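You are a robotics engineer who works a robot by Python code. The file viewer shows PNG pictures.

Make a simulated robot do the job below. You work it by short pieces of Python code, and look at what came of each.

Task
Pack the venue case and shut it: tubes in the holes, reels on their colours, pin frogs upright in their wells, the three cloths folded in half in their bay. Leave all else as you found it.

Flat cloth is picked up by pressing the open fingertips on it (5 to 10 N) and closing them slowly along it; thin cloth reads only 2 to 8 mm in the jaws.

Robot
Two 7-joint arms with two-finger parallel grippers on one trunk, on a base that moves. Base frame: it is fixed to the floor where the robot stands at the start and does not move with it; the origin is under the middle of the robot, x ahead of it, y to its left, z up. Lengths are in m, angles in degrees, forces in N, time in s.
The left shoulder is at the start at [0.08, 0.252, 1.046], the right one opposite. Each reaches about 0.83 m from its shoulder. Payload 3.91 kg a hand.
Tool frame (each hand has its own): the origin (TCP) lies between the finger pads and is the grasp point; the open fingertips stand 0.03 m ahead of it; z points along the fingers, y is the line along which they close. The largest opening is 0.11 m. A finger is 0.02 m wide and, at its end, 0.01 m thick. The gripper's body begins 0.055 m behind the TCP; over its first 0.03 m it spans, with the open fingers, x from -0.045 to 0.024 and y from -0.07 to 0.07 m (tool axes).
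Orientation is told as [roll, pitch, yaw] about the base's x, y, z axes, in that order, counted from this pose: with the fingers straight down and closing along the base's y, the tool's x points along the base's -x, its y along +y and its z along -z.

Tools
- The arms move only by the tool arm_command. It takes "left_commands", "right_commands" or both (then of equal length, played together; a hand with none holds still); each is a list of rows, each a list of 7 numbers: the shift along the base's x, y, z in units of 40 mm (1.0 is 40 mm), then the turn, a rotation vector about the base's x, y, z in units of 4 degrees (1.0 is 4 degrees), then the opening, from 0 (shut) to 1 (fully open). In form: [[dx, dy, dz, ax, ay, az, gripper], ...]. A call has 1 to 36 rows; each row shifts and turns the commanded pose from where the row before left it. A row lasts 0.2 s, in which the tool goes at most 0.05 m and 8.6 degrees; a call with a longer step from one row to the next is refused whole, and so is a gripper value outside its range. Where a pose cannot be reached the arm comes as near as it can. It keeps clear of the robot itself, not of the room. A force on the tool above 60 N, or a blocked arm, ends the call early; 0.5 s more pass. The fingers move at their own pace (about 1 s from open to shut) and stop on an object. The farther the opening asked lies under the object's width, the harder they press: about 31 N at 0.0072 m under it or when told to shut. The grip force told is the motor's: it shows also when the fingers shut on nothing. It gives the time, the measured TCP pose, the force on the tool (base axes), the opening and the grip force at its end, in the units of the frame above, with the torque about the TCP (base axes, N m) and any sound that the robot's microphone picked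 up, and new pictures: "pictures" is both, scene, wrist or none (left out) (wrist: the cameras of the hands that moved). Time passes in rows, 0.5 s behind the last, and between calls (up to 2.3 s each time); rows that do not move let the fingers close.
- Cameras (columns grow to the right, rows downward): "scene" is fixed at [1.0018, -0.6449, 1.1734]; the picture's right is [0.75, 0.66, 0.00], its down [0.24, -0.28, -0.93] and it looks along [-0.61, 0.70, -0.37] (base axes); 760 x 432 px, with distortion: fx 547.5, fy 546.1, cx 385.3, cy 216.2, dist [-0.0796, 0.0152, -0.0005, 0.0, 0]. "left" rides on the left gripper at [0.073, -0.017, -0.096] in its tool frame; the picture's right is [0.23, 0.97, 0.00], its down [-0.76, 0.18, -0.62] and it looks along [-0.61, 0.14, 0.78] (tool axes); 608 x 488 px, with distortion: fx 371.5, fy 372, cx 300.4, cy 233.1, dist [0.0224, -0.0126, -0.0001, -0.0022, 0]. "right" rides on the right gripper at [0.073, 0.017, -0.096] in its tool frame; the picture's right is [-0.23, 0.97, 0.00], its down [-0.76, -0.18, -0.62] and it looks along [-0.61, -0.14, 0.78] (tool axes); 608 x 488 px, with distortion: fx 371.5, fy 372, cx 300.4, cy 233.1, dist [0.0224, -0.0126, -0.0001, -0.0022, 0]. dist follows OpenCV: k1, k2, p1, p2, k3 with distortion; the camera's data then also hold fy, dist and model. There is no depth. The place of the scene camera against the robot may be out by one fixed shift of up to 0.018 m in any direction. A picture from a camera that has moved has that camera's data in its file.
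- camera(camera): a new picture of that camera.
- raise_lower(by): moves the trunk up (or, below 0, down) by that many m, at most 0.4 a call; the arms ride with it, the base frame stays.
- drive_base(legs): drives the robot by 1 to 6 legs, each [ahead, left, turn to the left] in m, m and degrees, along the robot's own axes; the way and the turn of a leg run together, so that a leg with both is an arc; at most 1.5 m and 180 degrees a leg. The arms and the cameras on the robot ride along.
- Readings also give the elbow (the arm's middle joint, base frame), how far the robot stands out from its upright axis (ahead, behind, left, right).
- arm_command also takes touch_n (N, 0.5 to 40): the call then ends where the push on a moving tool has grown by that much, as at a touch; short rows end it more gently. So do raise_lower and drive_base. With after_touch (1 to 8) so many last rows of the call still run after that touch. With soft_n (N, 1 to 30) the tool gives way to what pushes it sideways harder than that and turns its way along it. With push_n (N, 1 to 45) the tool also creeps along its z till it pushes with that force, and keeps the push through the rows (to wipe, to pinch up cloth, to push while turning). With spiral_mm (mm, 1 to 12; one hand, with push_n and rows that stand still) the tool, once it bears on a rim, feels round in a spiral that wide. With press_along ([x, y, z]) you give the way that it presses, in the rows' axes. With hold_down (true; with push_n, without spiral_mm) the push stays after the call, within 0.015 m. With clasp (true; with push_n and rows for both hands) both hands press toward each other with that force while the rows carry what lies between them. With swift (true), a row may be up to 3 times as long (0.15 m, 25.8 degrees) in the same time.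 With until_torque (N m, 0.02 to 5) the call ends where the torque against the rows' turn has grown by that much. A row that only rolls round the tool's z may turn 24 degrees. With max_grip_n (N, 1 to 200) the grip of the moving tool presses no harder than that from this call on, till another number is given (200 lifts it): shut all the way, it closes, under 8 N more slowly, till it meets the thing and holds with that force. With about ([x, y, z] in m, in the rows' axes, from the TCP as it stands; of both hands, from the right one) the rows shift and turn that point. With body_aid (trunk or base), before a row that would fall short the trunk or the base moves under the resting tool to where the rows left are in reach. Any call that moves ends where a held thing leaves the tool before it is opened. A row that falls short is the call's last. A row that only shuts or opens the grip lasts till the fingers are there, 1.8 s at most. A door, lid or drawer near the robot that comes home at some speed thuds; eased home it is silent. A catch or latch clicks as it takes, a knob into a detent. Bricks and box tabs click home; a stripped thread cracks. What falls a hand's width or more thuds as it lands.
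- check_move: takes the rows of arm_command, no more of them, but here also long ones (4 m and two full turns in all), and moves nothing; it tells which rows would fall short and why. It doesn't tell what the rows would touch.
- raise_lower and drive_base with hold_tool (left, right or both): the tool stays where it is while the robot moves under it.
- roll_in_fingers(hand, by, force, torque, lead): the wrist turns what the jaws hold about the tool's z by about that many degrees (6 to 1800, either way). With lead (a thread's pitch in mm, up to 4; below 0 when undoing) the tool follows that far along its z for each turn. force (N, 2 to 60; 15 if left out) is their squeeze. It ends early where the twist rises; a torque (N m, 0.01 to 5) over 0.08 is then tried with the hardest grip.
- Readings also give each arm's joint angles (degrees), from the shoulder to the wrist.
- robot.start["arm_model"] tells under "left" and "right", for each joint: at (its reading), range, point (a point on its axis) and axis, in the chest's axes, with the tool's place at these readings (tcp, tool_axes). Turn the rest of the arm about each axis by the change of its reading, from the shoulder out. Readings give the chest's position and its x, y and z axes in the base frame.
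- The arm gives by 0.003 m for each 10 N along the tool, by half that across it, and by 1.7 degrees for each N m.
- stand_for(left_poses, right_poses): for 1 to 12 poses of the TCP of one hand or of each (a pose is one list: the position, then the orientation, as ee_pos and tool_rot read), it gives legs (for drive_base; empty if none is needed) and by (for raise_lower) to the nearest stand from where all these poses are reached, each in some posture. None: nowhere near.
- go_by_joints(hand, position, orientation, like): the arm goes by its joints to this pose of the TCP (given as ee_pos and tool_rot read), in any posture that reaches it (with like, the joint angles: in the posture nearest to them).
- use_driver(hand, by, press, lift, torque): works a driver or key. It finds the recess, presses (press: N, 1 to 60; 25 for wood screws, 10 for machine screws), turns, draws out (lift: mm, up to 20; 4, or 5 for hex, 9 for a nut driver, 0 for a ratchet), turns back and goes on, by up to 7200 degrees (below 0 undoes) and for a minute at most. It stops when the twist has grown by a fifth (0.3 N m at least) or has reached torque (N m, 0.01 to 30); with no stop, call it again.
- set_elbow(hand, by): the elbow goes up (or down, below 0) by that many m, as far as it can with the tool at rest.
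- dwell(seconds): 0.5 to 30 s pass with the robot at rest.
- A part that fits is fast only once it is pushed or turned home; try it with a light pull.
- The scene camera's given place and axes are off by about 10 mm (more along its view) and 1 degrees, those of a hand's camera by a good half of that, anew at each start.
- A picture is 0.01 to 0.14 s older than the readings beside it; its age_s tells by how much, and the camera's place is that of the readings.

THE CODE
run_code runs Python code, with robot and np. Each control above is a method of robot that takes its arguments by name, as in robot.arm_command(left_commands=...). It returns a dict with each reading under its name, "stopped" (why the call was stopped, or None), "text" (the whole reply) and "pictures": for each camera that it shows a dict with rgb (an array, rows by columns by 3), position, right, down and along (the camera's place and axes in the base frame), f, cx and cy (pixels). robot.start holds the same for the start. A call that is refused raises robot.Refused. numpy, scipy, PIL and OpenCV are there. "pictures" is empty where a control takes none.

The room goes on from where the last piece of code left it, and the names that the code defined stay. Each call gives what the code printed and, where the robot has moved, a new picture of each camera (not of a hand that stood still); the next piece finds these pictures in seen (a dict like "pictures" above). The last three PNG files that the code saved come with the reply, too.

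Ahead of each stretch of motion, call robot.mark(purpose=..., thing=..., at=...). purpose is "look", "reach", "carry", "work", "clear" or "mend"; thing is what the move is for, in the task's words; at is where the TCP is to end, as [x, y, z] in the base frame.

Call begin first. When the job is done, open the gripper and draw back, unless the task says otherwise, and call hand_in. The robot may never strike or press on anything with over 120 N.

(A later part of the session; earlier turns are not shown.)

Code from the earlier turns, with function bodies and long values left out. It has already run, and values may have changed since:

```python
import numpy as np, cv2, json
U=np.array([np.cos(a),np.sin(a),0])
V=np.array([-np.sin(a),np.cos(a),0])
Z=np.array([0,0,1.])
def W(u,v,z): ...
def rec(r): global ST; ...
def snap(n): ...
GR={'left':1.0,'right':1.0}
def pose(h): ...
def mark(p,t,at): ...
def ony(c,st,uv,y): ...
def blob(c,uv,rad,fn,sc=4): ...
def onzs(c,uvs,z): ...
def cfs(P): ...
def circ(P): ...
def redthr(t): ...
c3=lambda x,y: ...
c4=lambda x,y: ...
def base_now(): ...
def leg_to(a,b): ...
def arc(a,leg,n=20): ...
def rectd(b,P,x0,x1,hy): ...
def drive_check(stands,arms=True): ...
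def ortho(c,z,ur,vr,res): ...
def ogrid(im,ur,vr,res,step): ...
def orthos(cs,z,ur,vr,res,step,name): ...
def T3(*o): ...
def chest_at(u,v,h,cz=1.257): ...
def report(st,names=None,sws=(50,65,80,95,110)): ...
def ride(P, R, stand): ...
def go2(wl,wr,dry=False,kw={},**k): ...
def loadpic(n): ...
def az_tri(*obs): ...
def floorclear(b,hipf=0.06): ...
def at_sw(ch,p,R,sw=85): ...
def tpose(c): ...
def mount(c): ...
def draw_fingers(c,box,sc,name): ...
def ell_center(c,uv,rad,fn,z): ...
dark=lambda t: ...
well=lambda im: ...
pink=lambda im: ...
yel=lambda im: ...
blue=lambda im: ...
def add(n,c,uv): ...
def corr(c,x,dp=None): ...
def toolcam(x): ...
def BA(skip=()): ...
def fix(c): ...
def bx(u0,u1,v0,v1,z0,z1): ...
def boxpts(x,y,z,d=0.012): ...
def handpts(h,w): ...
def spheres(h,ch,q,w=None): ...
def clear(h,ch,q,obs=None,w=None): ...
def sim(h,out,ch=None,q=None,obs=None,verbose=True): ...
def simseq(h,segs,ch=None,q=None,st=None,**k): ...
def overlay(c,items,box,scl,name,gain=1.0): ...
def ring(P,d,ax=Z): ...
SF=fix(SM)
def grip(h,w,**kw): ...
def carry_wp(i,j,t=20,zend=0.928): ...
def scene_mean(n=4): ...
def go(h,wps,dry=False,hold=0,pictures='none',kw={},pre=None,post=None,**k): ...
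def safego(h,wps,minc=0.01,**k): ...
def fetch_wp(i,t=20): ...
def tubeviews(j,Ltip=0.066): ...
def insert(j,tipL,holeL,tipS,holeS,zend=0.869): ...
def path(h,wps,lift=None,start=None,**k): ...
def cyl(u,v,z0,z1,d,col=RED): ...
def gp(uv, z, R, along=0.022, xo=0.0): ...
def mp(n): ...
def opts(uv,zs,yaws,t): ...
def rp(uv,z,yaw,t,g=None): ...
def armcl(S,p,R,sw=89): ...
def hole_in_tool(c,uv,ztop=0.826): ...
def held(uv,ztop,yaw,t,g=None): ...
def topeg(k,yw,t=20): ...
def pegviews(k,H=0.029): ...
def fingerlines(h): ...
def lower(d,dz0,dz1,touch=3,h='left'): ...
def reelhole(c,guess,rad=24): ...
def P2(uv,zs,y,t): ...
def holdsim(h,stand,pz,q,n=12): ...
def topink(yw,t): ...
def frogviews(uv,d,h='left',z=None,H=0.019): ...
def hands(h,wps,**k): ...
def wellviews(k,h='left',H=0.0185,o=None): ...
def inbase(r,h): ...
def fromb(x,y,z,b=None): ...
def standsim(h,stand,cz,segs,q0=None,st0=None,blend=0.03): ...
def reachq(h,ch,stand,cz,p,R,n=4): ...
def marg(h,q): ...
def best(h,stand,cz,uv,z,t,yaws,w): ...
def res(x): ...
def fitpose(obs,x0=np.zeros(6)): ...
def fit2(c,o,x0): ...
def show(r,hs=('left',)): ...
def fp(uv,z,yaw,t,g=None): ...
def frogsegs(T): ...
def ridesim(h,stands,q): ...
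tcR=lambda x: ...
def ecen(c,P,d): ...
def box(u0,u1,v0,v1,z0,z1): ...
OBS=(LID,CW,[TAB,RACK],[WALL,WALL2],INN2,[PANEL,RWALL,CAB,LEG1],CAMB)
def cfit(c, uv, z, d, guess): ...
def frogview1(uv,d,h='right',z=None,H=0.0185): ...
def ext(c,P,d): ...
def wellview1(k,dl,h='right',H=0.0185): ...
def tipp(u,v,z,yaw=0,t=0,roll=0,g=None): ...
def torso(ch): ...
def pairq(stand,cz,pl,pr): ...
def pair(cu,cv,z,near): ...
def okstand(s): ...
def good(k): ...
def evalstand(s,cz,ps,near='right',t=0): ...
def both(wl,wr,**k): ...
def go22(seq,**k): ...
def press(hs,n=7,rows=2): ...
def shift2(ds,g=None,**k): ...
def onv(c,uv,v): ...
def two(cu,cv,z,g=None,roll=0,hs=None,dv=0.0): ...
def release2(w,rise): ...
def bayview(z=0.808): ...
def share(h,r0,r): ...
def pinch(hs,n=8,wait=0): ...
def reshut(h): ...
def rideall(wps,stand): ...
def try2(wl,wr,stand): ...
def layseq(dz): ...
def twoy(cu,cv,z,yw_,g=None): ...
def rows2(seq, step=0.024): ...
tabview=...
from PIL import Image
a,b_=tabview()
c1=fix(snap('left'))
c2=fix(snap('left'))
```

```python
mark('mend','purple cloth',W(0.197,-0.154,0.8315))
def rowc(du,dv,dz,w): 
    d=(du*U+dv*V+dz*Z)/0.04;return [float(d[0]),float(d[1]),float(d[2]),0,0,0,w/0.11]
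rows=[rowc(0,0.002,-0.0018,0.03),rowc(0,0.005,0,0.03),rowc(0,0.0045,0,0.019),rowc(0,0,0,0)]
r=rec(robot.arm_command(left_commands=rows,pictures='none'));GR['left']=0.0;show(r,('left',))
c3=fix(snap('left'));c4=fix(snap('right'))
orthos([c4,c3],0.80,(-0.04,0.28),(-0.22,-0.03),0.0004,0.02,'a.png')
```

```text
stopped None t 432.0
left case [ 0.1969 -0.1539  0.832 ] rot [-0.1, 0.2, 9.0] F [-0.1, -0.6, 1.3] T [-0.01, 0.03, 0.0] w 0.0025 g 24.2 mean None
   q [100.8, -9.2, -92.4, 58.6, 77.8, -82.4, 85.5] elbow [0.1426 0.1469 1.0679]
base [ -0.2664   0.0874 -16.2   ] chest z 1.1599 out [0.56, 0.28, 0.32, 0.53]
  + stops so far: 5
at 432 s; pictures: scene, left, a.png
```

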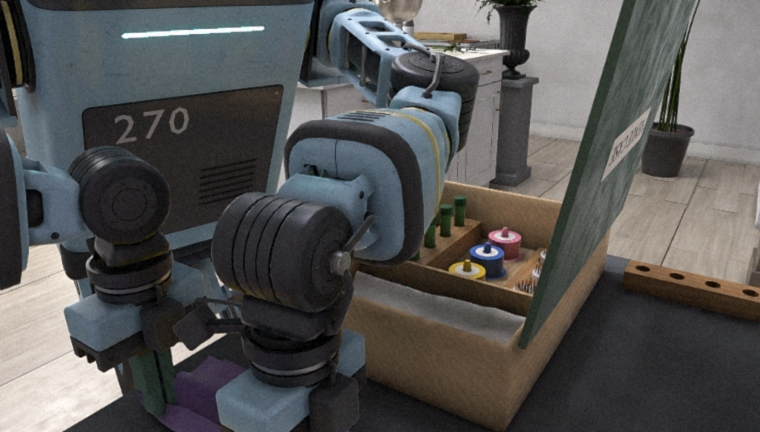

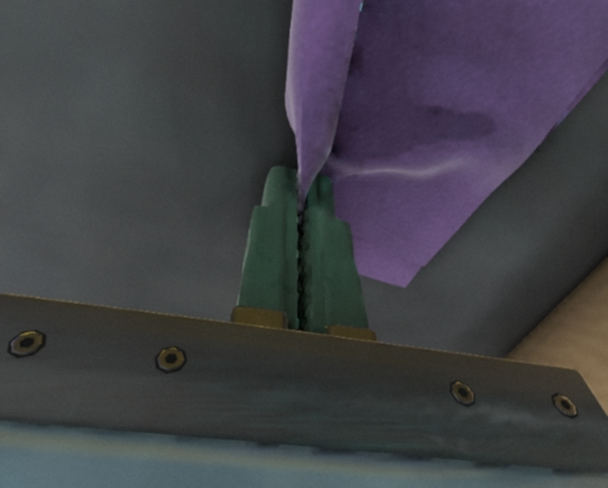

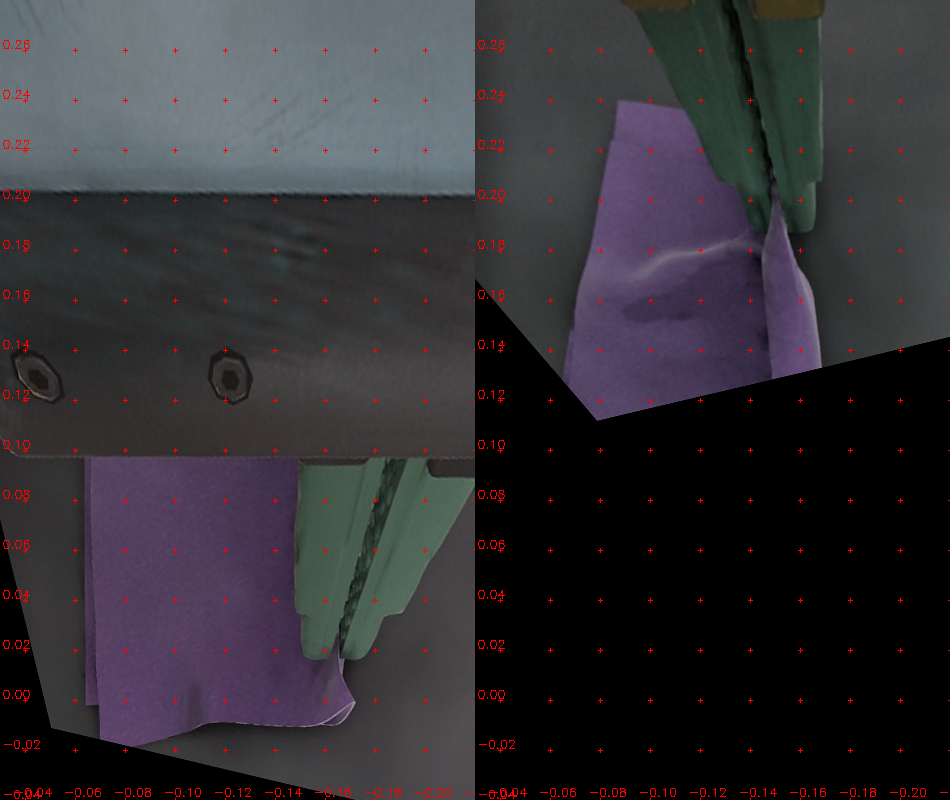

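```python
HSP=0.0875
def twol(cu,cv,z,lz=0.0,lv=0.0): return tipp(cu+HSP,cv-lv,z-lz),tipp(cu-HSP,cv,z)
sA=[twol(0.109,-0.145,0.85,0.016,-0.005),twol(0.112,-0.11,0.92,0.02),twol(0.125,-0.085,1.0,0.02),twol(0.145,-0.03,1.028,0.02),twol(0.151,0.04,1.022,0.02)]
go22(sA,blend=0.025,vmax=0.028,dry=True)
```

```text
sim ok True lid,case,tab,wall,other [0.054 0.077 0.018 0.301 0.148 0.335 0.267] at [13  1  0 13  0  0  6] of 14 q [ 116.   26.  -79.   97.   92. -101.   88.] sw 97
sim ok True lid,case,tab,wall,other [0.23  0.088 0.029 0.501 0.201 0.134 0.318] at [13  1  0 13 13  0 11] of 14 q [126.   6. -83. 112. -77.  94. -89.] sw 87
14 every row is in reach
at 432 s; pictures: scene
```

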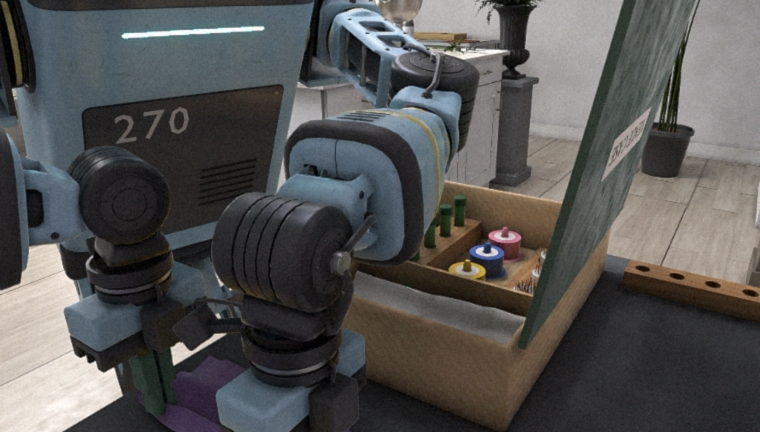

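```python
show(r,('right',))
mark('carry','purple cloth',sA[-1][1][0])
r=go22(sA,blend=0.025,vmax=0.028)
s=scene_mean(3)['rgb'];Image.fromarray(np.uint8(s)).resize((1520,864),Image.LANCZOS).save('c.png')
```

```text
stopped None t 432.0
right case [ 0.0207 -0.1612  0.8421] rot [0.1, 0.1, 8.6] F [0.1, 0.0, 0.0] T [-0.01, 0.02, -0.03] w 0.002 g 31.0 mean None
   q [103.0, 44.0, -101.4, 131.1, -110.0, 81.1, -106.6] elbow [-0.0922 -0.4429  1.089 ]
base [ -0.2664   0.0874 -16.2   ] chest z 1.1599 out [0.56, 0.28, 0.32, 0.53]
  + stops so far: 5
stopped None t 435.4
left case [0.2381 0.0398 1.0314] rot [0.3, 0.0, 8.4] F [0.1, 0.1, 0.0] T [-0.02, 0.04, 0.01] w 0.0025 g 24.0 mean None
   q [117.0, 25.8, -80.0, 97.2, 92.7, -100.7, 87.8] elbow [0.1977 0.3398 1.1651]
right case [0.0628 0.0393 1.052 ] rot [0.0, 0.0, 8.5] F [0.3, 0.0, -0.1] T [-0.01, 0.05, -0.03] w 0.002 g 30.8 mean None
   q [126.6, 6.0, -83.3, 111.7, -76.8, 93.1, -89.3] elbow [ 0.0371 -0.267   1.2191]
base [ -0.2664   0.0874 -16.2   ] chest z 1.1591 out [0.55, 0.29, 0.44, 0.32]
  + stops so far: 5
at 436 s; pictures: scene, right, left, c.png
```

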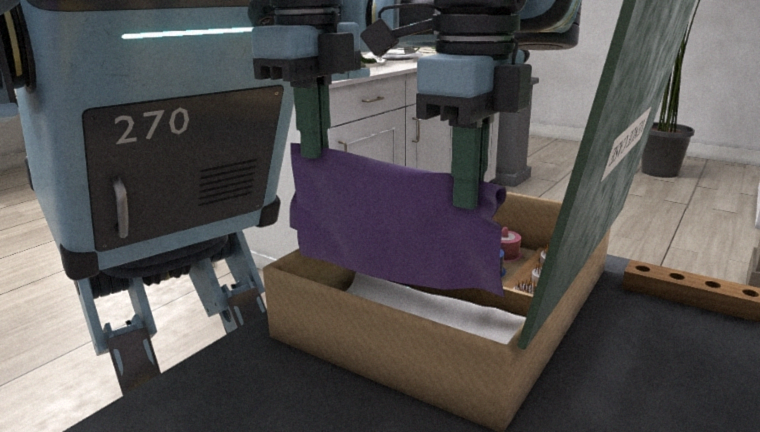

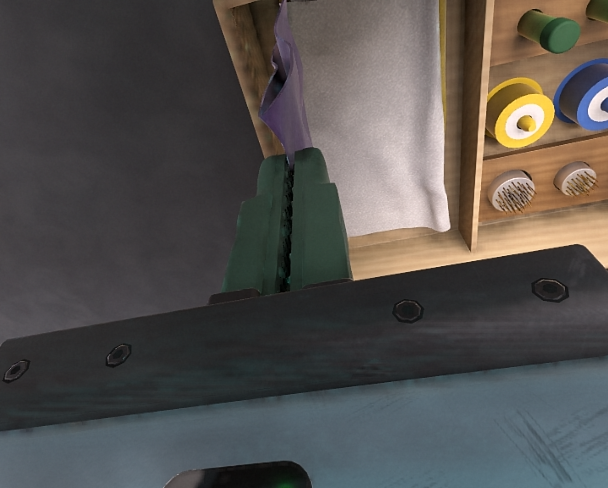

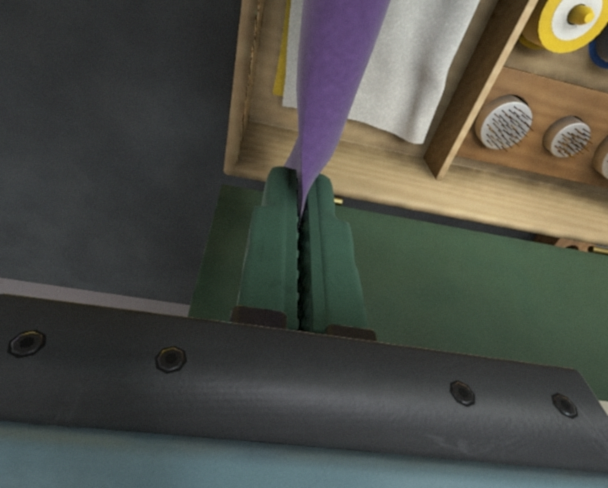

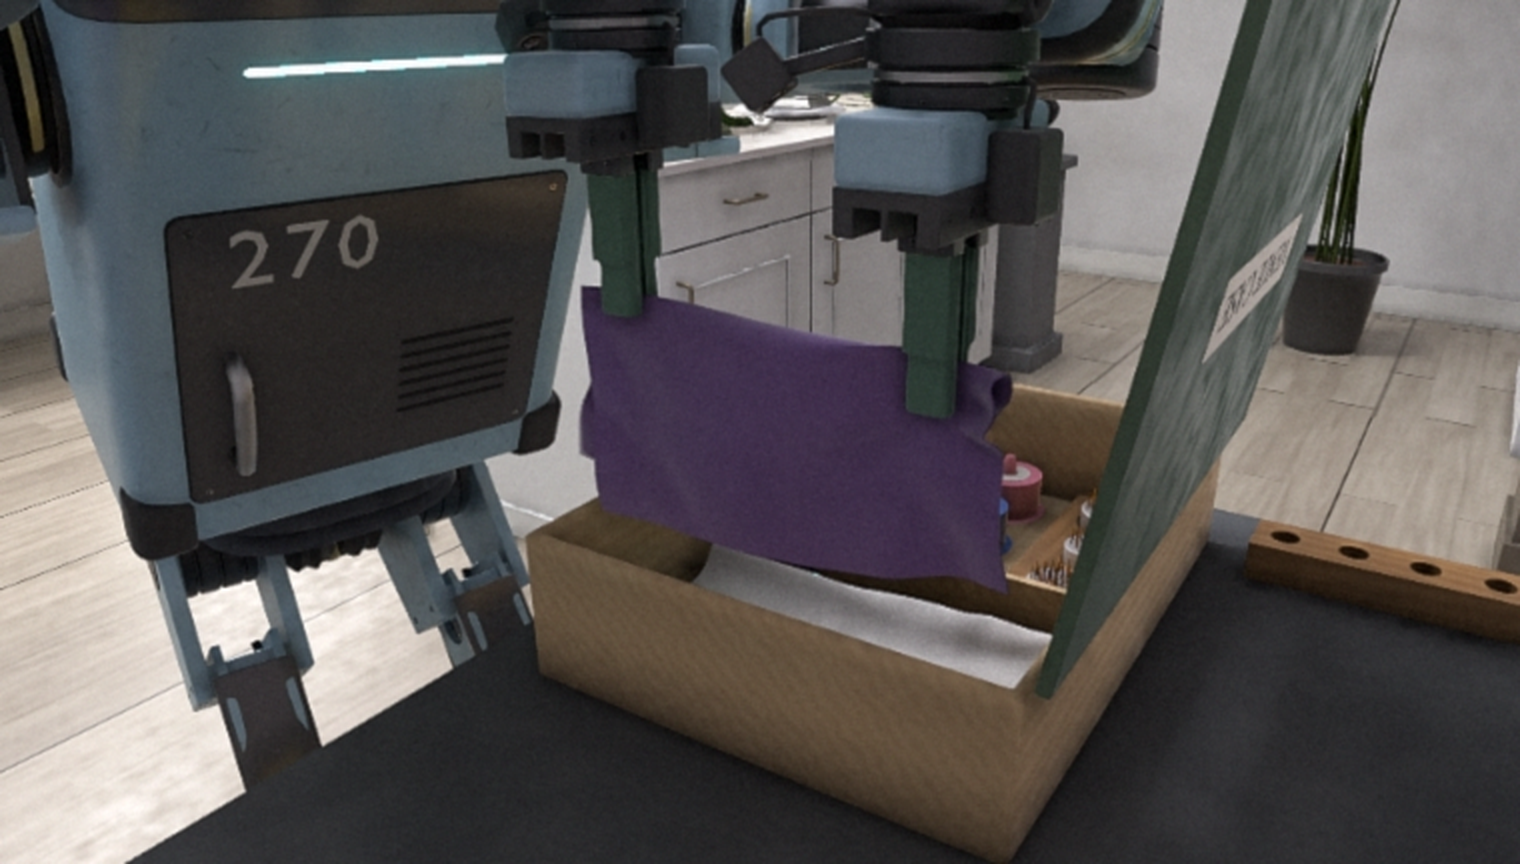

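```python
sm=scene_mean(6)['rgb']
im=np.clip(np.float32(sm)*1.9,0,255).astype(np.uint8)
Image.fromarray(im[120:310,270:530]).resize((1560,1140),Image.BICUBIC).save('a.png')
for uv in [(291,227),(300,253),(502,295),(292,144),(503,187)]:
    print(uv,[np.round(onv(SF,uv,v),3) for v in (0.03,0.04,0.05)])
```

```text
(291, 227) [array([0.032, 0.03 , 0.933]), array([0.022, 0.04 , 0.927]), array([0.013, 0.05 , 0.922])]
(300, 253) [array([0.043, 0.03 , 0.904]), array([0.033, 0.04 , 0.898]), array([0.024, 0.05 , 0.891])]
(502, 295) [array([0.28 , 0.03 , 0.923]), array([0.277, 0.04 , 0.917]), array([0.273, 0.05 , 0.911])]
(292, 144) [array([0.042, 0.03 , 1.029]), array([0.032, 0.04 , 1.025]), array([0.023, 0.05 , 1.022])]
(503, 187) [array([0.273, 0.03 , 1.022]), array([0.269, 0.04 , 1.019]), array([0.266, 0.05 , 1.016])]
at 436 s; pictures: a.png
```

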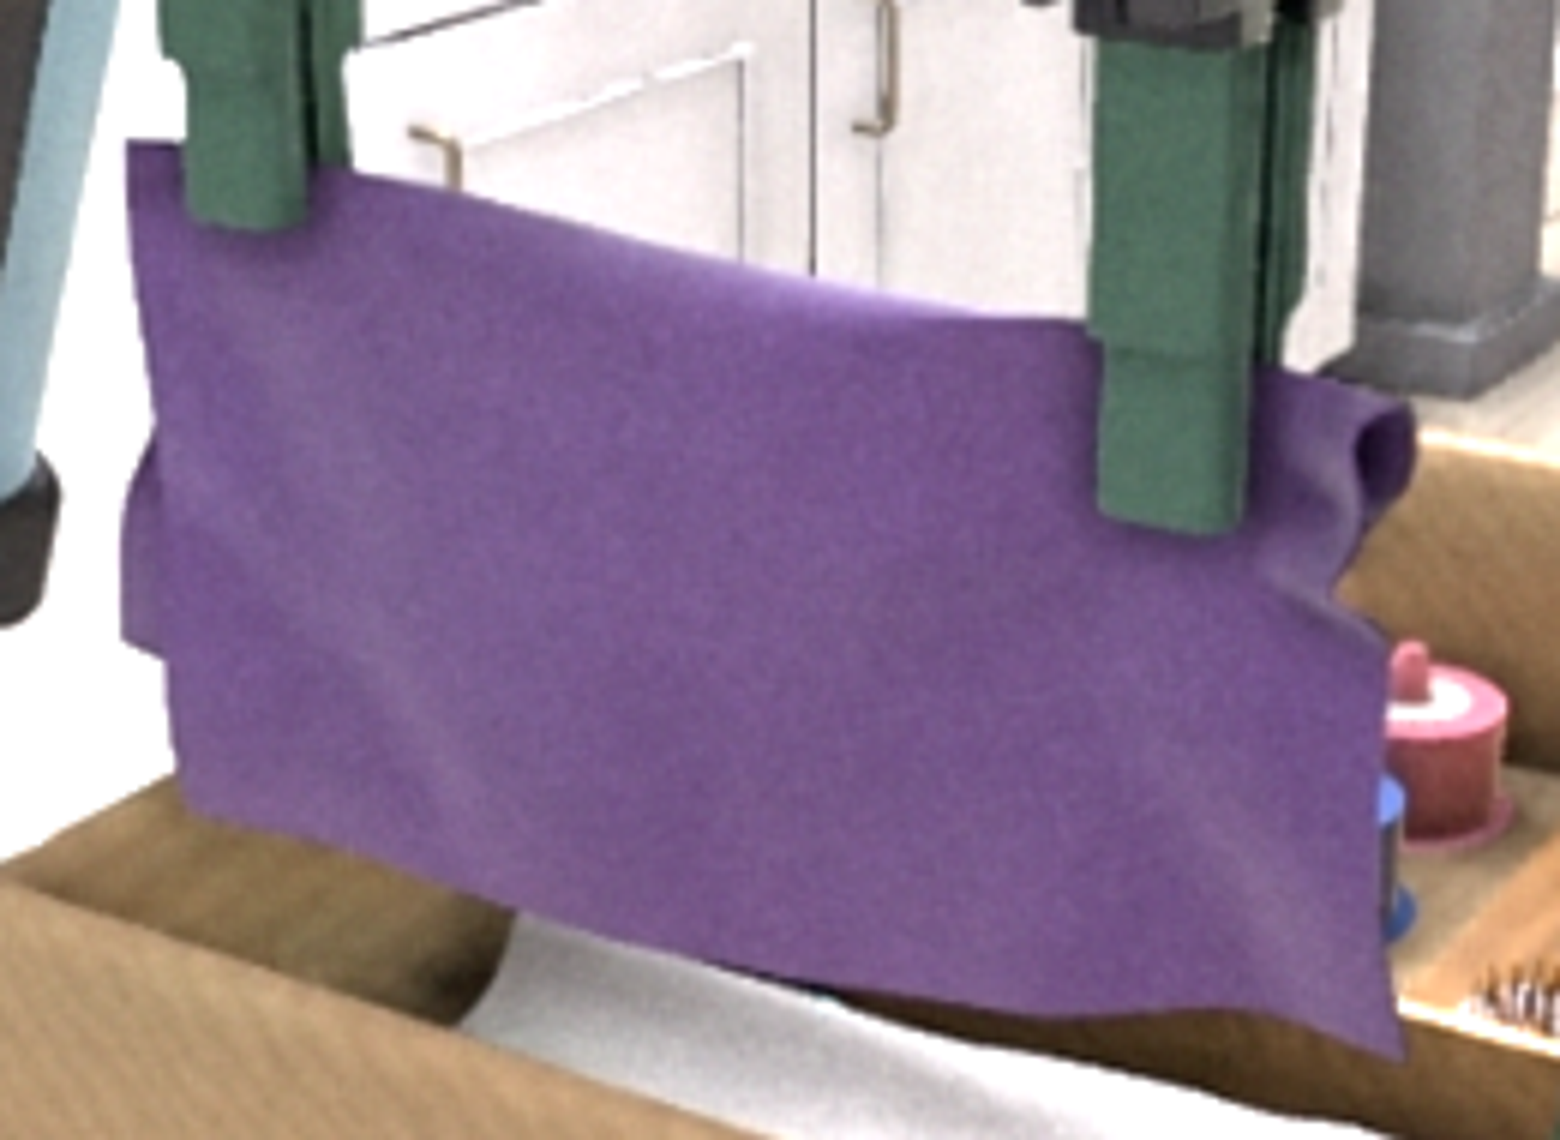

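```python
def lr(cu,vl,zl,vr,zr): return tipp(cu+HSP,vl,zl),tipp(cu-HSP,vr,zr)
sB=[lr(0.153,0.125,0.995,0.125,1.015),lr(0.153,0.144,0.965,0.144,0.985),lr(0.153,0.145,0.928,0.145,0.948)]
sC=[lr(0.153,0.142,0.915,0.142,0.935),lr(0.153,0.125,0.882,0.12,0.902),lr(0.153,0.085,0.833,0.065,0.835),lr(0.153,0.079,0.824,0.057,0.826)]
go22(sB+sC,blend=0.015,vmax=0.02,dry=True)
mark('carry','purple cloth',sC[-1][1][0])
r=go22(sB,blend=0.025,vmax=0.022)
```

```text
sim ok True lid,case,tab,wall,other [0.021 0.02  0.027 0.3   0.048 0.288 0.368] at [17 17 17  3 12 17  0] of 18 q [100.  33. -88. 101.  76. -86.  85.] sw 95
sim ok True lid,case,tab,wall,other [0.194 0.02  0.029 0.48  0.065 0.279 0.317] at [17 17 17  7 12  0 17] of 18 q [ 113.    1. -106.  108.  -98.   76.  -87.] sw 82
18 every row is in reach
stopped None t 438.1
left case [0.2401 0.145  0.9574] rot [-0.1, -0.2, 8.4] F [0.2, 0.2, 0.7] T [-0.03, 0.05, 0.0] w 0.0025 g 24.2 mean None
   q [108.3, 44.5, -81.9, 111.4, 86.2, -94.6, 82.4] elbow [0.1698 0.445  1.124 ]
right case [0.0656 0.1454 0.9774] rot [-0.1, -0.1, 8.5] F [0.4, 0.3, 0.0] T [-0.05, 0.05, -0.04] w 0.002 g 31.2 mean None
   q [121.1, -12.4, -91.4, 97.9, -84.8, 86.7, -86.0] elbow [ 0.0567 -0.1629  1.1831]
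base [ -0.2663   0.0874 -16.2   ] chest z 1.1601 out [0.52, 0.28, 0.53, 0.32]
  + stops so far: 5
at 439 s; pictures: scene, right, left
```

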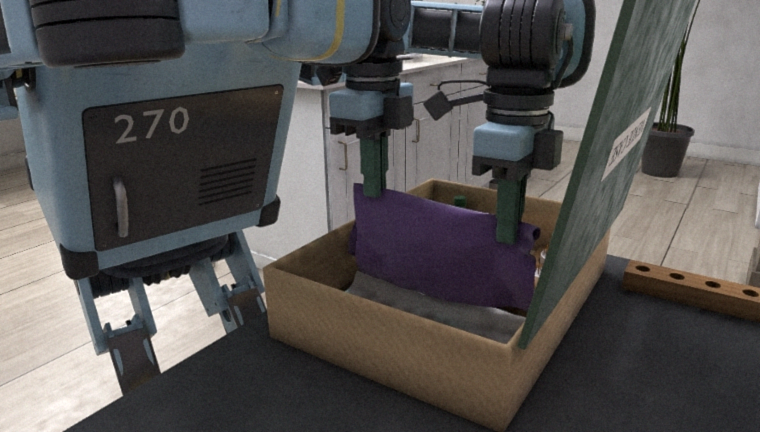

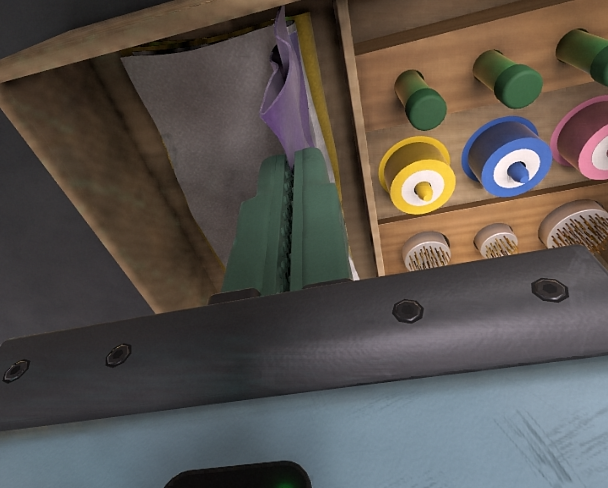

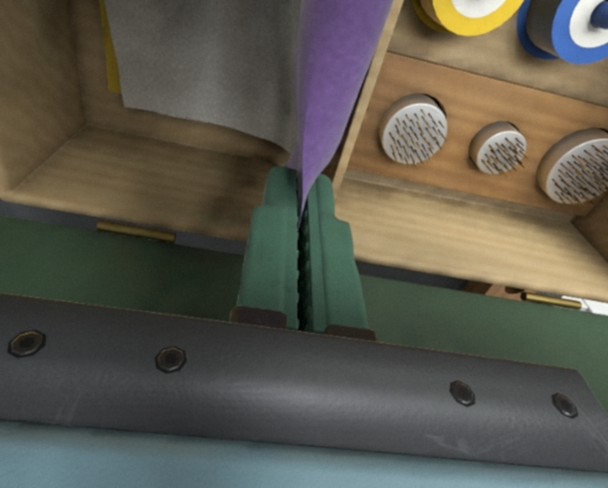

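```python
mark('carry','purple cloth',sC[-1][1][0])
r=go22(sC,blend=0.01,vmax=0.016)
a,b_=bayview(0.818)
```

```text
stopped None t 441.2
left case [0.2408 0.0794 0.8541] rot [0.2, 0.2, 8.5] F [0.4, 0.3, 0.8] T [-0.07, 0.06, 0.01] w 0.0025 g 24.6 mean None
   q [99.9, 32.4, -88.1, 100.3, 76.1, -86.2, 84.2] elbow [0.1826 0.3806 1.0732]
right case [0.0657 0.0571 0.8566] rot [-0.1, 0.0, 8.5] F [0.6, 0.2, -0.1] T [-0.03, 0.06, -0.03] w 0.002 g 31.7 mean None
   q [112.3, 0.9, -105.8, 108.3, -98.1, 76.1, -87.4] elbow [ 0.0504 -0.2408  1.1249]
base [ -0.2664   0.0875 -16.2   ] chest z 1.1599 out [0.54, 0.28, 0.47, 0.31]
  + stops so far: 5
at 441 s; pictures: scene, right, left, a.png
```

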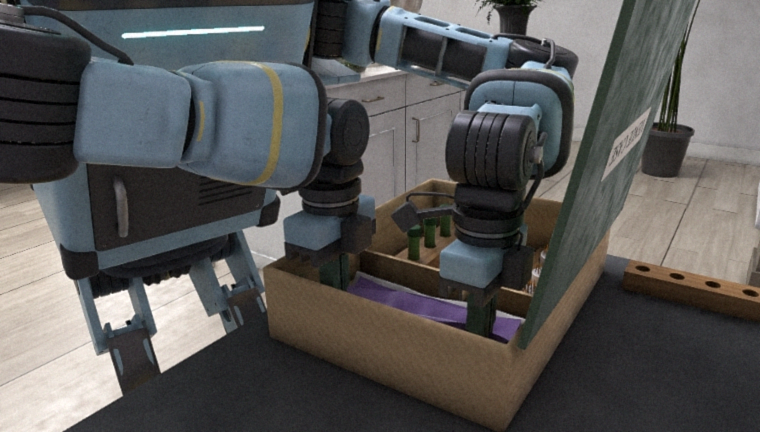

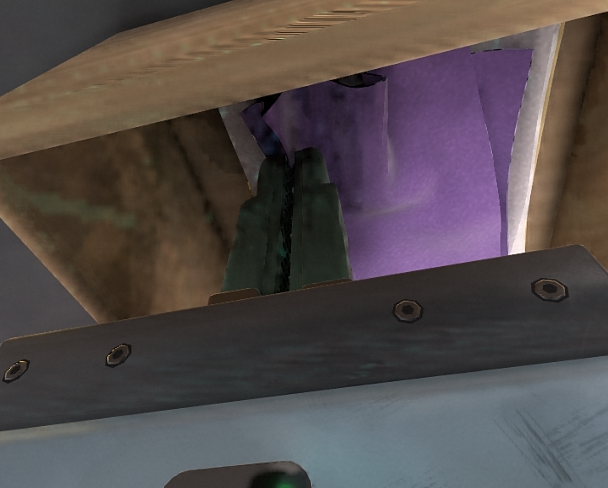

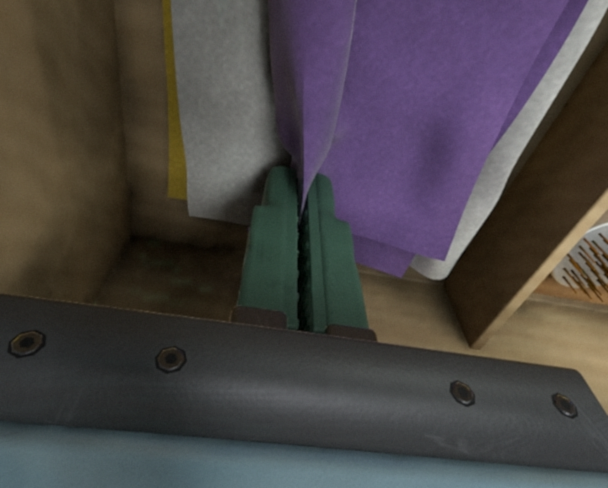

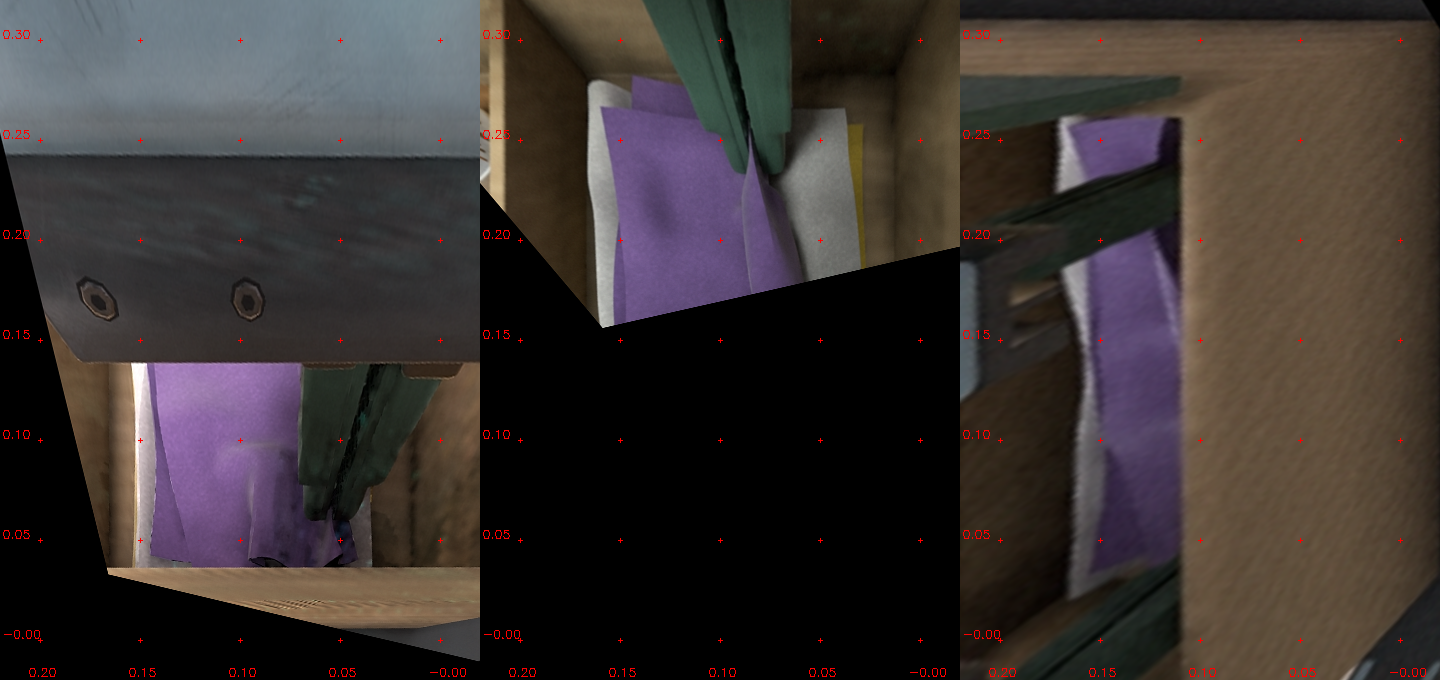

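```python
mark('clear','purple cloth',W(0.066,0.057,0.985))
w=0.022
L=[rowc(0,0,0,w)]+[rowc(0,dv,dz,w) for dv,dz in [(0,0.008),(-0.005,0.015),(-0.012,0.025),(0,0.03),(0.004,0.03),(0.004,0.022)]]
Rr=[rowc(0,0,0,w)]+[rowc(0,dv,dz,w) for dv,dz in [(0,0.008),(0,0.015),(0,0.025),(0.002,0.03),(0.004,0.03),(0.004,0.02)]]
r=rec(robot.arm_command(left_commands=L,right_commands=Rr,pictures='none'));GR['left']=GR['right']=w/0.11;show(r,('left','right'))
a,b_=bayview(0.818)
```

```text
stopped None t 447.9
left case [0.2408 0.0705 0.9851] rot [-0.1, 0.3, 8.4] F [0.5, 0.6, 0.4] T [-0.09, 0.08, -0.01] w 0.0225 g 0.0 mean None
   q [111.0, 31.5, -80.2, 102.2, 88.2, -98.1, 86.4] elbow [0.1924 0.3719 1.1327]
right case [0.0651 0.0673 0.9851] rot [-0.1, 0.0, 8.5] F [-0.2, 0.2, -0.2] T [-0.03, 0.0, -0.01] w 0.022 g 0.0 mean None
   q [123.0, 1.0, -91.8, 110.0, -83.4, 85.9, -87.6] elbow [ 0.0483 -0.2404  1.194 ]
base [ -0.2664   0.0874 -16.2   ] chest z 1.1593 out [0.54, 0.28, 0.47, 0.31]
  + stops so far: 5
at 448 s; pictures: scene, right, left, a.png
```

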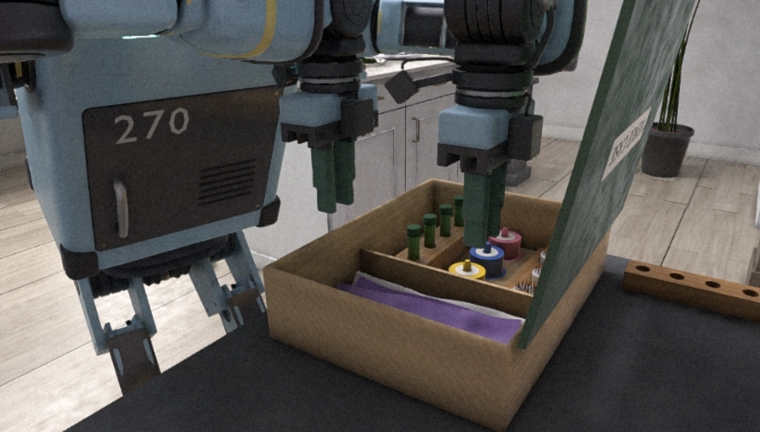

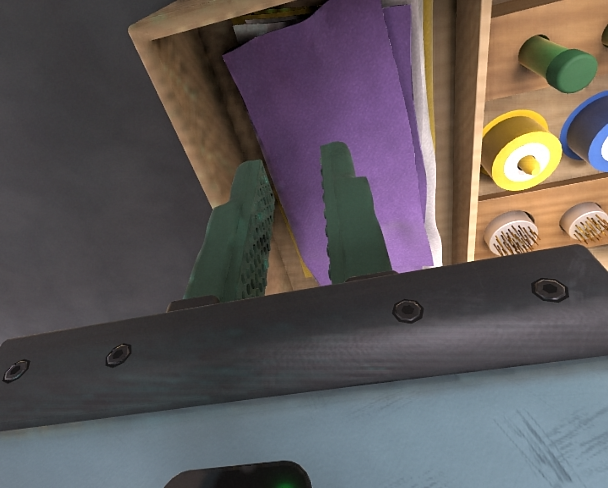

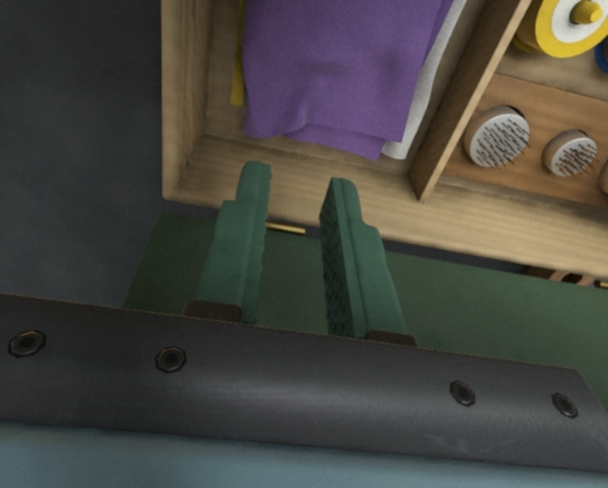

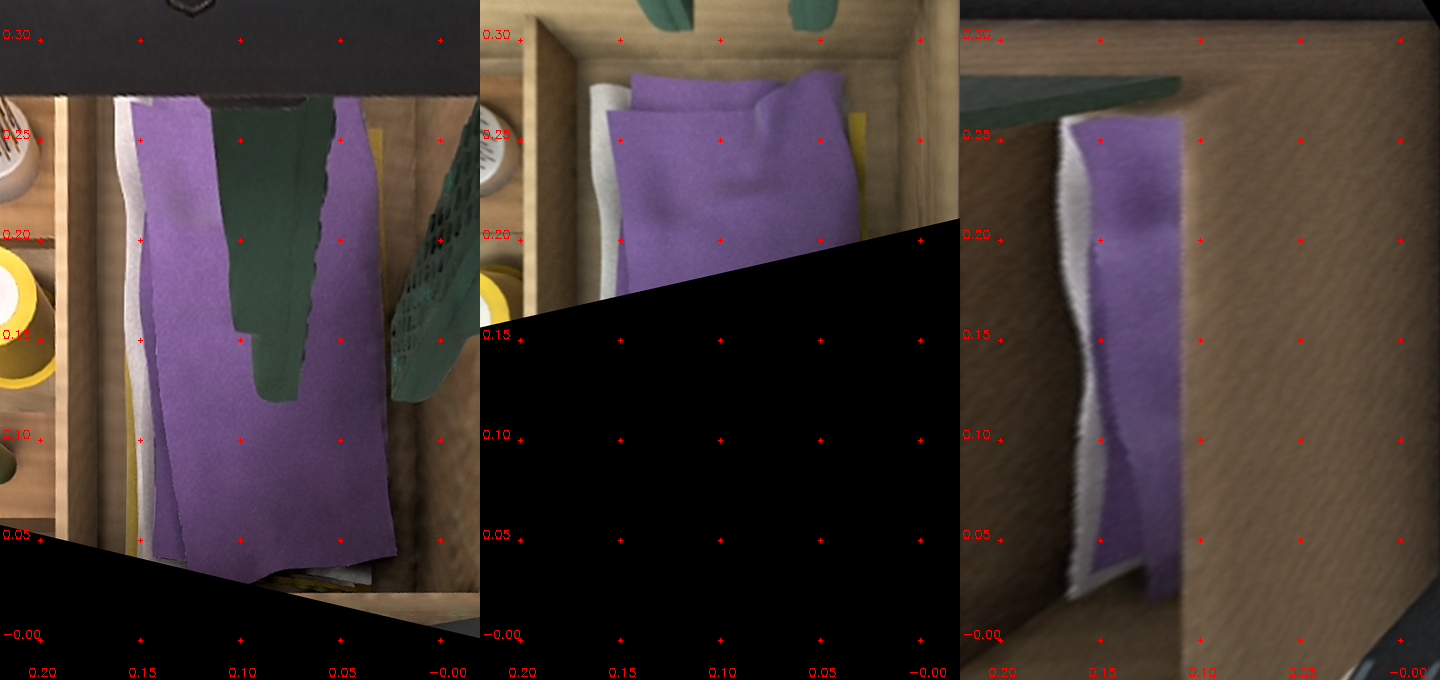

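```python
sm=scene_mean(8)['rgb'];S0=sm
im=np.clip(np.float32(sm)*1.5,0,255).astype(np.uint8)
A=Image.fromarray(im[290:432,470:600]).resize((780,852),Image.BICUBIC);B=Image.fromarray(im[0:142,570:700]).resize((780,852),Image.BICUBIC)
Image.fromarray(np.hstack([np.array(A),np.array(B)])).save('a.png')
print(robot.start['arm_model']['left'])
```

```text
{'at': [147.81, 25.7, -93.99, 89.66, 112.39, -97.34, 64.45], 'range': [[-66.0, 170.0], [-23.0, 147.0], [-147.0, 147.0], [2.0, 144.0], [-164.0, 164.0], [-115.0, 115.0], [-172.0, 172.0]], 'point': [[0.02, 0.182, 0.0], [0.02, 0.252, 0.0], [0.0679, 0.2953, 0.0761], [0.1884, 0.3694, 0.2636], [0.2315, 0.2944, 0.3193], [0.2926, 0.1072, 0.3889], [0.3223, 0.1076, 0.3427]], 'axis': [[0.0, -1.0, 0.0], [-0.8463, 0.0, 0.5327], [-0.48, -0.4337, -0.7625], [0.8281, 0.0628, -0.557], [-0.2923, 0.8963, -0.3336], [-0.7577, -0.4298, -0.4911], [-0.5414, -0.0062, 0.8408]], 'slides': [False, False, False, False, False, False, False], 'tcp': [0.3954, 0.1084, 0.2292], 'tool_axes': [[-0.8408, 0.0015, -0.5414], [-0.002, 1.0, 0.006], [0.5414, 0.0062, -0.8408]]}
at 448 s; pictures: a.png
```

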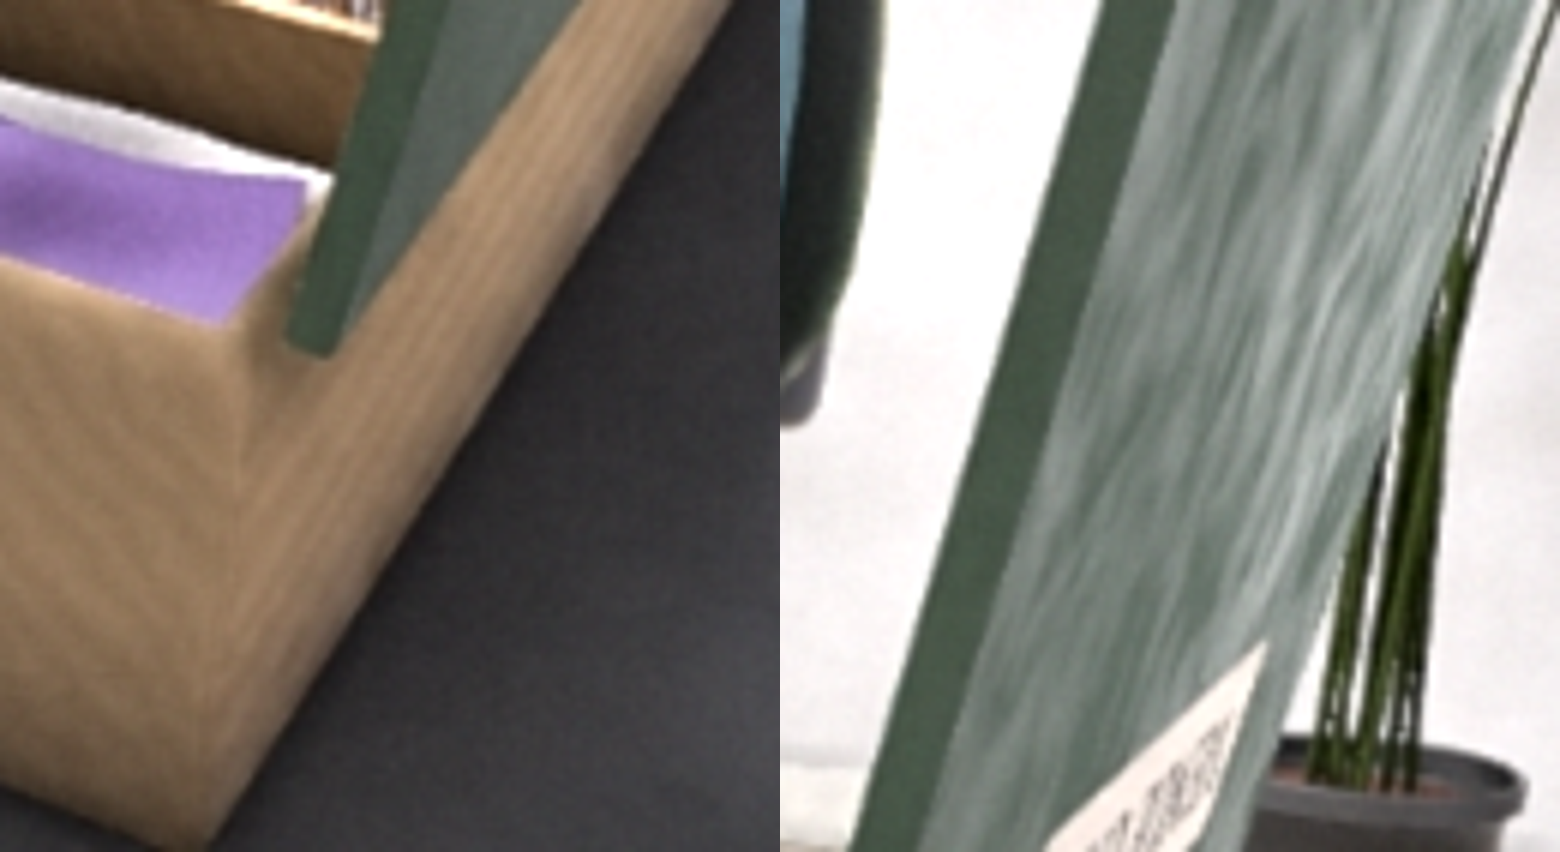

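```python
pa=lambda x,y:(470+(x+.5)/6-.5,290+(y+.5)/6-.5);pb=lambda x,y:(570+(x-780+.5)/6-.5,(y+.5)/6-.5)
pts=dict(in_bot=pa(284,345),out_bot=pa(330,360),in_mid=pb(852,850),out_mid=pb(918,850),in_top=pb(1101,0),out_top=pb(1174,0),case_top=pa(243,335),case_bot=pa(200,851))
for k,p in pts.items(): print(k,[onv(SF,p,v).round(4) for v in (0.002,0.0,-0.004)])
for k,p in dict(far1=pb(1540,0),far2=pb(1285,740)).items(): print(k,[onv(SF,p,v).round(4) for v in (0.40,0.406)])
# left camera: lid's near lower corner and hinge pin
cl=b_
Image.fromarray(cl['rgb'][150:330,110:350]).resize((1200,900),Image.BICUBIC).save('a.png')
Image.fromarray(cl['rgb'][200:330,480:608]).resize((768,780),Image.BICUBIC).save('b.png')
print(OBS)
```

```text
in_bot [array([0.3073, 0.002 , 0.8941]), array([0.3079, 0.    , 0.8955]), array([ 0.3091, -0.004 ,  0.8983])]
out_bot [array([0.314, 0.002, 0.894]), array([0.3146, 0.    , 0.8955]), array([ 0.3158, -0.004 ,  0.8983])]
in_mid [array([0.3384, 0.002 , 1.0754]), array([0.3388, 0.    , 1.0758]), array([ 0.3398, -0.004 ,  1.0768])]
out_mid [array([0.3458, 0.002 , 1.0764]), array([0.3462, 0.    , 1.0768]), array([ 0.3471, -0.004 ,  1.0778])]
in_top [array([0.354 , 0.002 , 1.1686]), array([0.3544, 0.    , 1.1686]), array([ 0.3552, -0.004 ,  1.1686])]
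out_top [array([0.3613, 0.002 , 1.1687]), array([0.3616, 0.    , 1.1687]), array([ 0.3623, -0.004 ,  1.1687])]
case_top [array([0.3012, 0.002 , 0.8935]), array([0.3019, 0.    , 0.895 ]), array([ 0.3032, -0.004 ,  0.8978])]
case_bot [array([0.303 , 0.002 , 0.7995]), array([0.3037, 0.    , 0.8014]), array([ 0.305 , -0.004 ,  0.8052])]
far1 [array([0.3644, 0.4   , 1.1749]), array([0.3639, 0.406 , 1.175 ])]
far2 [array([0.3378, 0.4   , 1.0204]), array([0.3372, 0.406 , 1.0193])]
((array([ 0.822 , -0.0651,  1.036 ]), array([[ 0.974 , -0.1478,  0.1717],
       [ 0.1456,  0.989 ,  0.0257],
       [-0.1736,  0.    ,  0.9848]]), array([0.004, 0.2  , 0.151])), [(array([ 0.4971, -0.1136,  0.8395]), array([[ 0.989 , -0.1478,  0.    ],
       [ 0.1478,  0.989 ,  0.    ],
       [ 0.    ,  0.    ,  1.    ]]), array([0.004 , 0.198 , 0.0495])), (array([ 0.7873, -0.0702,  0.8395]), array([[ 0.989 , -0.1478,  0.    ],
       [ 0.1478,  0.989 ,  0.    ],
       [ 0.    ,  0.    ,  1.    ]]), array([0.0045, 0.198 , 0.0495])), (array([ 0.6711, -0.2838,  0.8395]), array([[ 0.989 , -0.1478,  0.    ],
       [ 0.1478,  0.989 ,  0.    ],
       [ 0.    ,  0.    ,  1.    ]]), array([0.151 , 0.004 , 0.0495])), (array([0.6138, 0.1   , 0.8395]), array([[ 0.989 , -0.1478,  0.    ],
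       [ 0.1478,  0.989 ,  0.    ],
       [ 0.    ,  0.    ,  1.    ]]), array([0.151 , 0.004 , 0.0495]))], [(array([ 0.7988, -0.3466,  0.782 ]), array([[ 0.989 , -0.1478,  0.    ],
       [ 0.1478,  0.989 ,  0.    ],
       [ 0.    ,  0.    ,  1.    ]]), array([0.312, 0.535, 0.015])), (array([0.8839, 0.1191, 0.807 ]), array([[ 0.989 , -0.1478,  0.    ],
       [ 0.1478,  0.989 ,  0.    ],
       [ 0.    ,  0.    ,  1.    ]]), array([0.09 , 0.021, 0.017]))], [(array([1.5115, 0.4323, 1.    ]), array([[ 0.989 , -0.1478,  0.    ],
       [ 0.1478,  0.989 ,  0.    ],
       [ 0.    ,  0.    ,  1.    ]]), array([0.5 , 0.38, 1.5 ])), (array([ 1.6581, -0.1423,  1.    ]), array([[ 0.989 , -0.1478,  0.    ],
       [ 0.1478,  0.989 ,  0.    ],
       [ 0.    ,  0.    ,  1.    ]]), array([0.5, 3. , 1.5]))], [(array([ 0.5574, -0.0166,  0.8165]), array([[ 0.989 , -0.1478,  0.    ],
       [ 0.1478,  0.989 ,  0.    ],
       [ 0.    ,  0.    ,  1.    ]]), array([0.024 , 0.103 , 0.0165])), (array([ 0.5573, -0.0156,  0.841 ]), array([[ 0.989 , -0.1478,  0.    ],
       [ 0.1478,  0.989 ,  0.    ],
       [ 0.    ,  0.    ,  1.    ]]), array([0.01 , 0.083, 0.041])), (array([ 0.6448, -0.1107,  0.823 ]), array([[ 0.989 , -0.1478,  0.    ],
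       [ 0.1478,  0.989 ,  0.    ],
       [ 0.    ,  0.    ,  1.    ]]), array([0.1425, 0.003 , 0.023 ])), (array([ 0.6362, -0.0028,  0.817 ]), array([[ 0.989 , -0.1478,  0.    ],
       [ 0.1478,  0.989 ,  0.    ],
       [ 0.    ,  0.    ,  1.    ]]), array([0.025, 0.092, 0.017])), (array([ 0.6362, -0.0028,  0.8235]), array([[ 0.989 , -0.1478,  0.    ],
       [ 0.1478,  0.989 ,  0.    ],
       [ 0.    ,  0.    ,  1.    ]]), array([0.005 , 0.072 , 0.0235])), (array([ 0.7274, -0.0514,  0.819 ]), array([[ 0.989 , -0.1478,  0.    ],
       [ 0.1478,  0.989 ,  0.    ],
       [ 0.    ,  0.    ,  1.    ]]), array([0.017 , 0.0175, 0.019 ])), (array([0.7187, 0.01  , 0.819 ]), array([[ 0.989 , -0.1478,  0.    ],
       [ 0.1478,  0.989 ,  0.    ],
       [ 0.    ,  0.    ,  1.    ]]), array([0.0125, 0.0125, 0.019 ])), (array([0.7103, 0.0735, 0.819 ]), array([[ 0.989 , -0.1478,  0.    ],
       [ 0.1478,  0.989 ,  0.    ],
       [ 0.    ,  0.    ,  1.    ]]), array([0.0205, 0.0205, 0.019 ]))], [(array([-0.4803, -1.1242,  1.    ]), array([[ 0.989 , -0.1478,  0.    ],
       [ 0.1478,  0.989 ,  0.    ],
       [ 0.    ,  0.    ,  1.    ]]), array([0.5, 0.5, 1.5])), (array([ 0.6885, -1.4348,  1.    ]), array([[ 0.989 , -0.1478,  0.    ],
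       [ 0.1478,  0.989 ,  0.    ],
       [ 0.    ,  0.    ,  1.    ]]), array([3. , 0.5, 1.5])), (array([-1.026 ,  1.5799,  0.45  ]), array([[ 0.989 , -0.1478,  0.    ],
       [ 0.1478,  0.989 ,  0.    ],
       [ 0.    ,  0.    ,  1.    ]]), array([0.33, 0.9 , 0.46])), (array([0.4571, 0.113 , 0.38  ]), array([[ 0.989 , -0.1478,  0.    ],
       [ 0.1478,  0.989 ,  0.    ],
       [ 0.    ,  0.    ,  1.    ]]), array([0.03, 0.03, 0.38]))], (array([ 0.9986, -0.6263,  1.164 ]), array([[ 0.989 , -0.1478,  0.    ],
       [ 0.1478,  0.989 ,  0.    ],
       [ 0.    ,  0.    ,  1.    ]]), array([0.02, 0.02, 0.02])))
at 448 s; pictures: a.png, b.png
```

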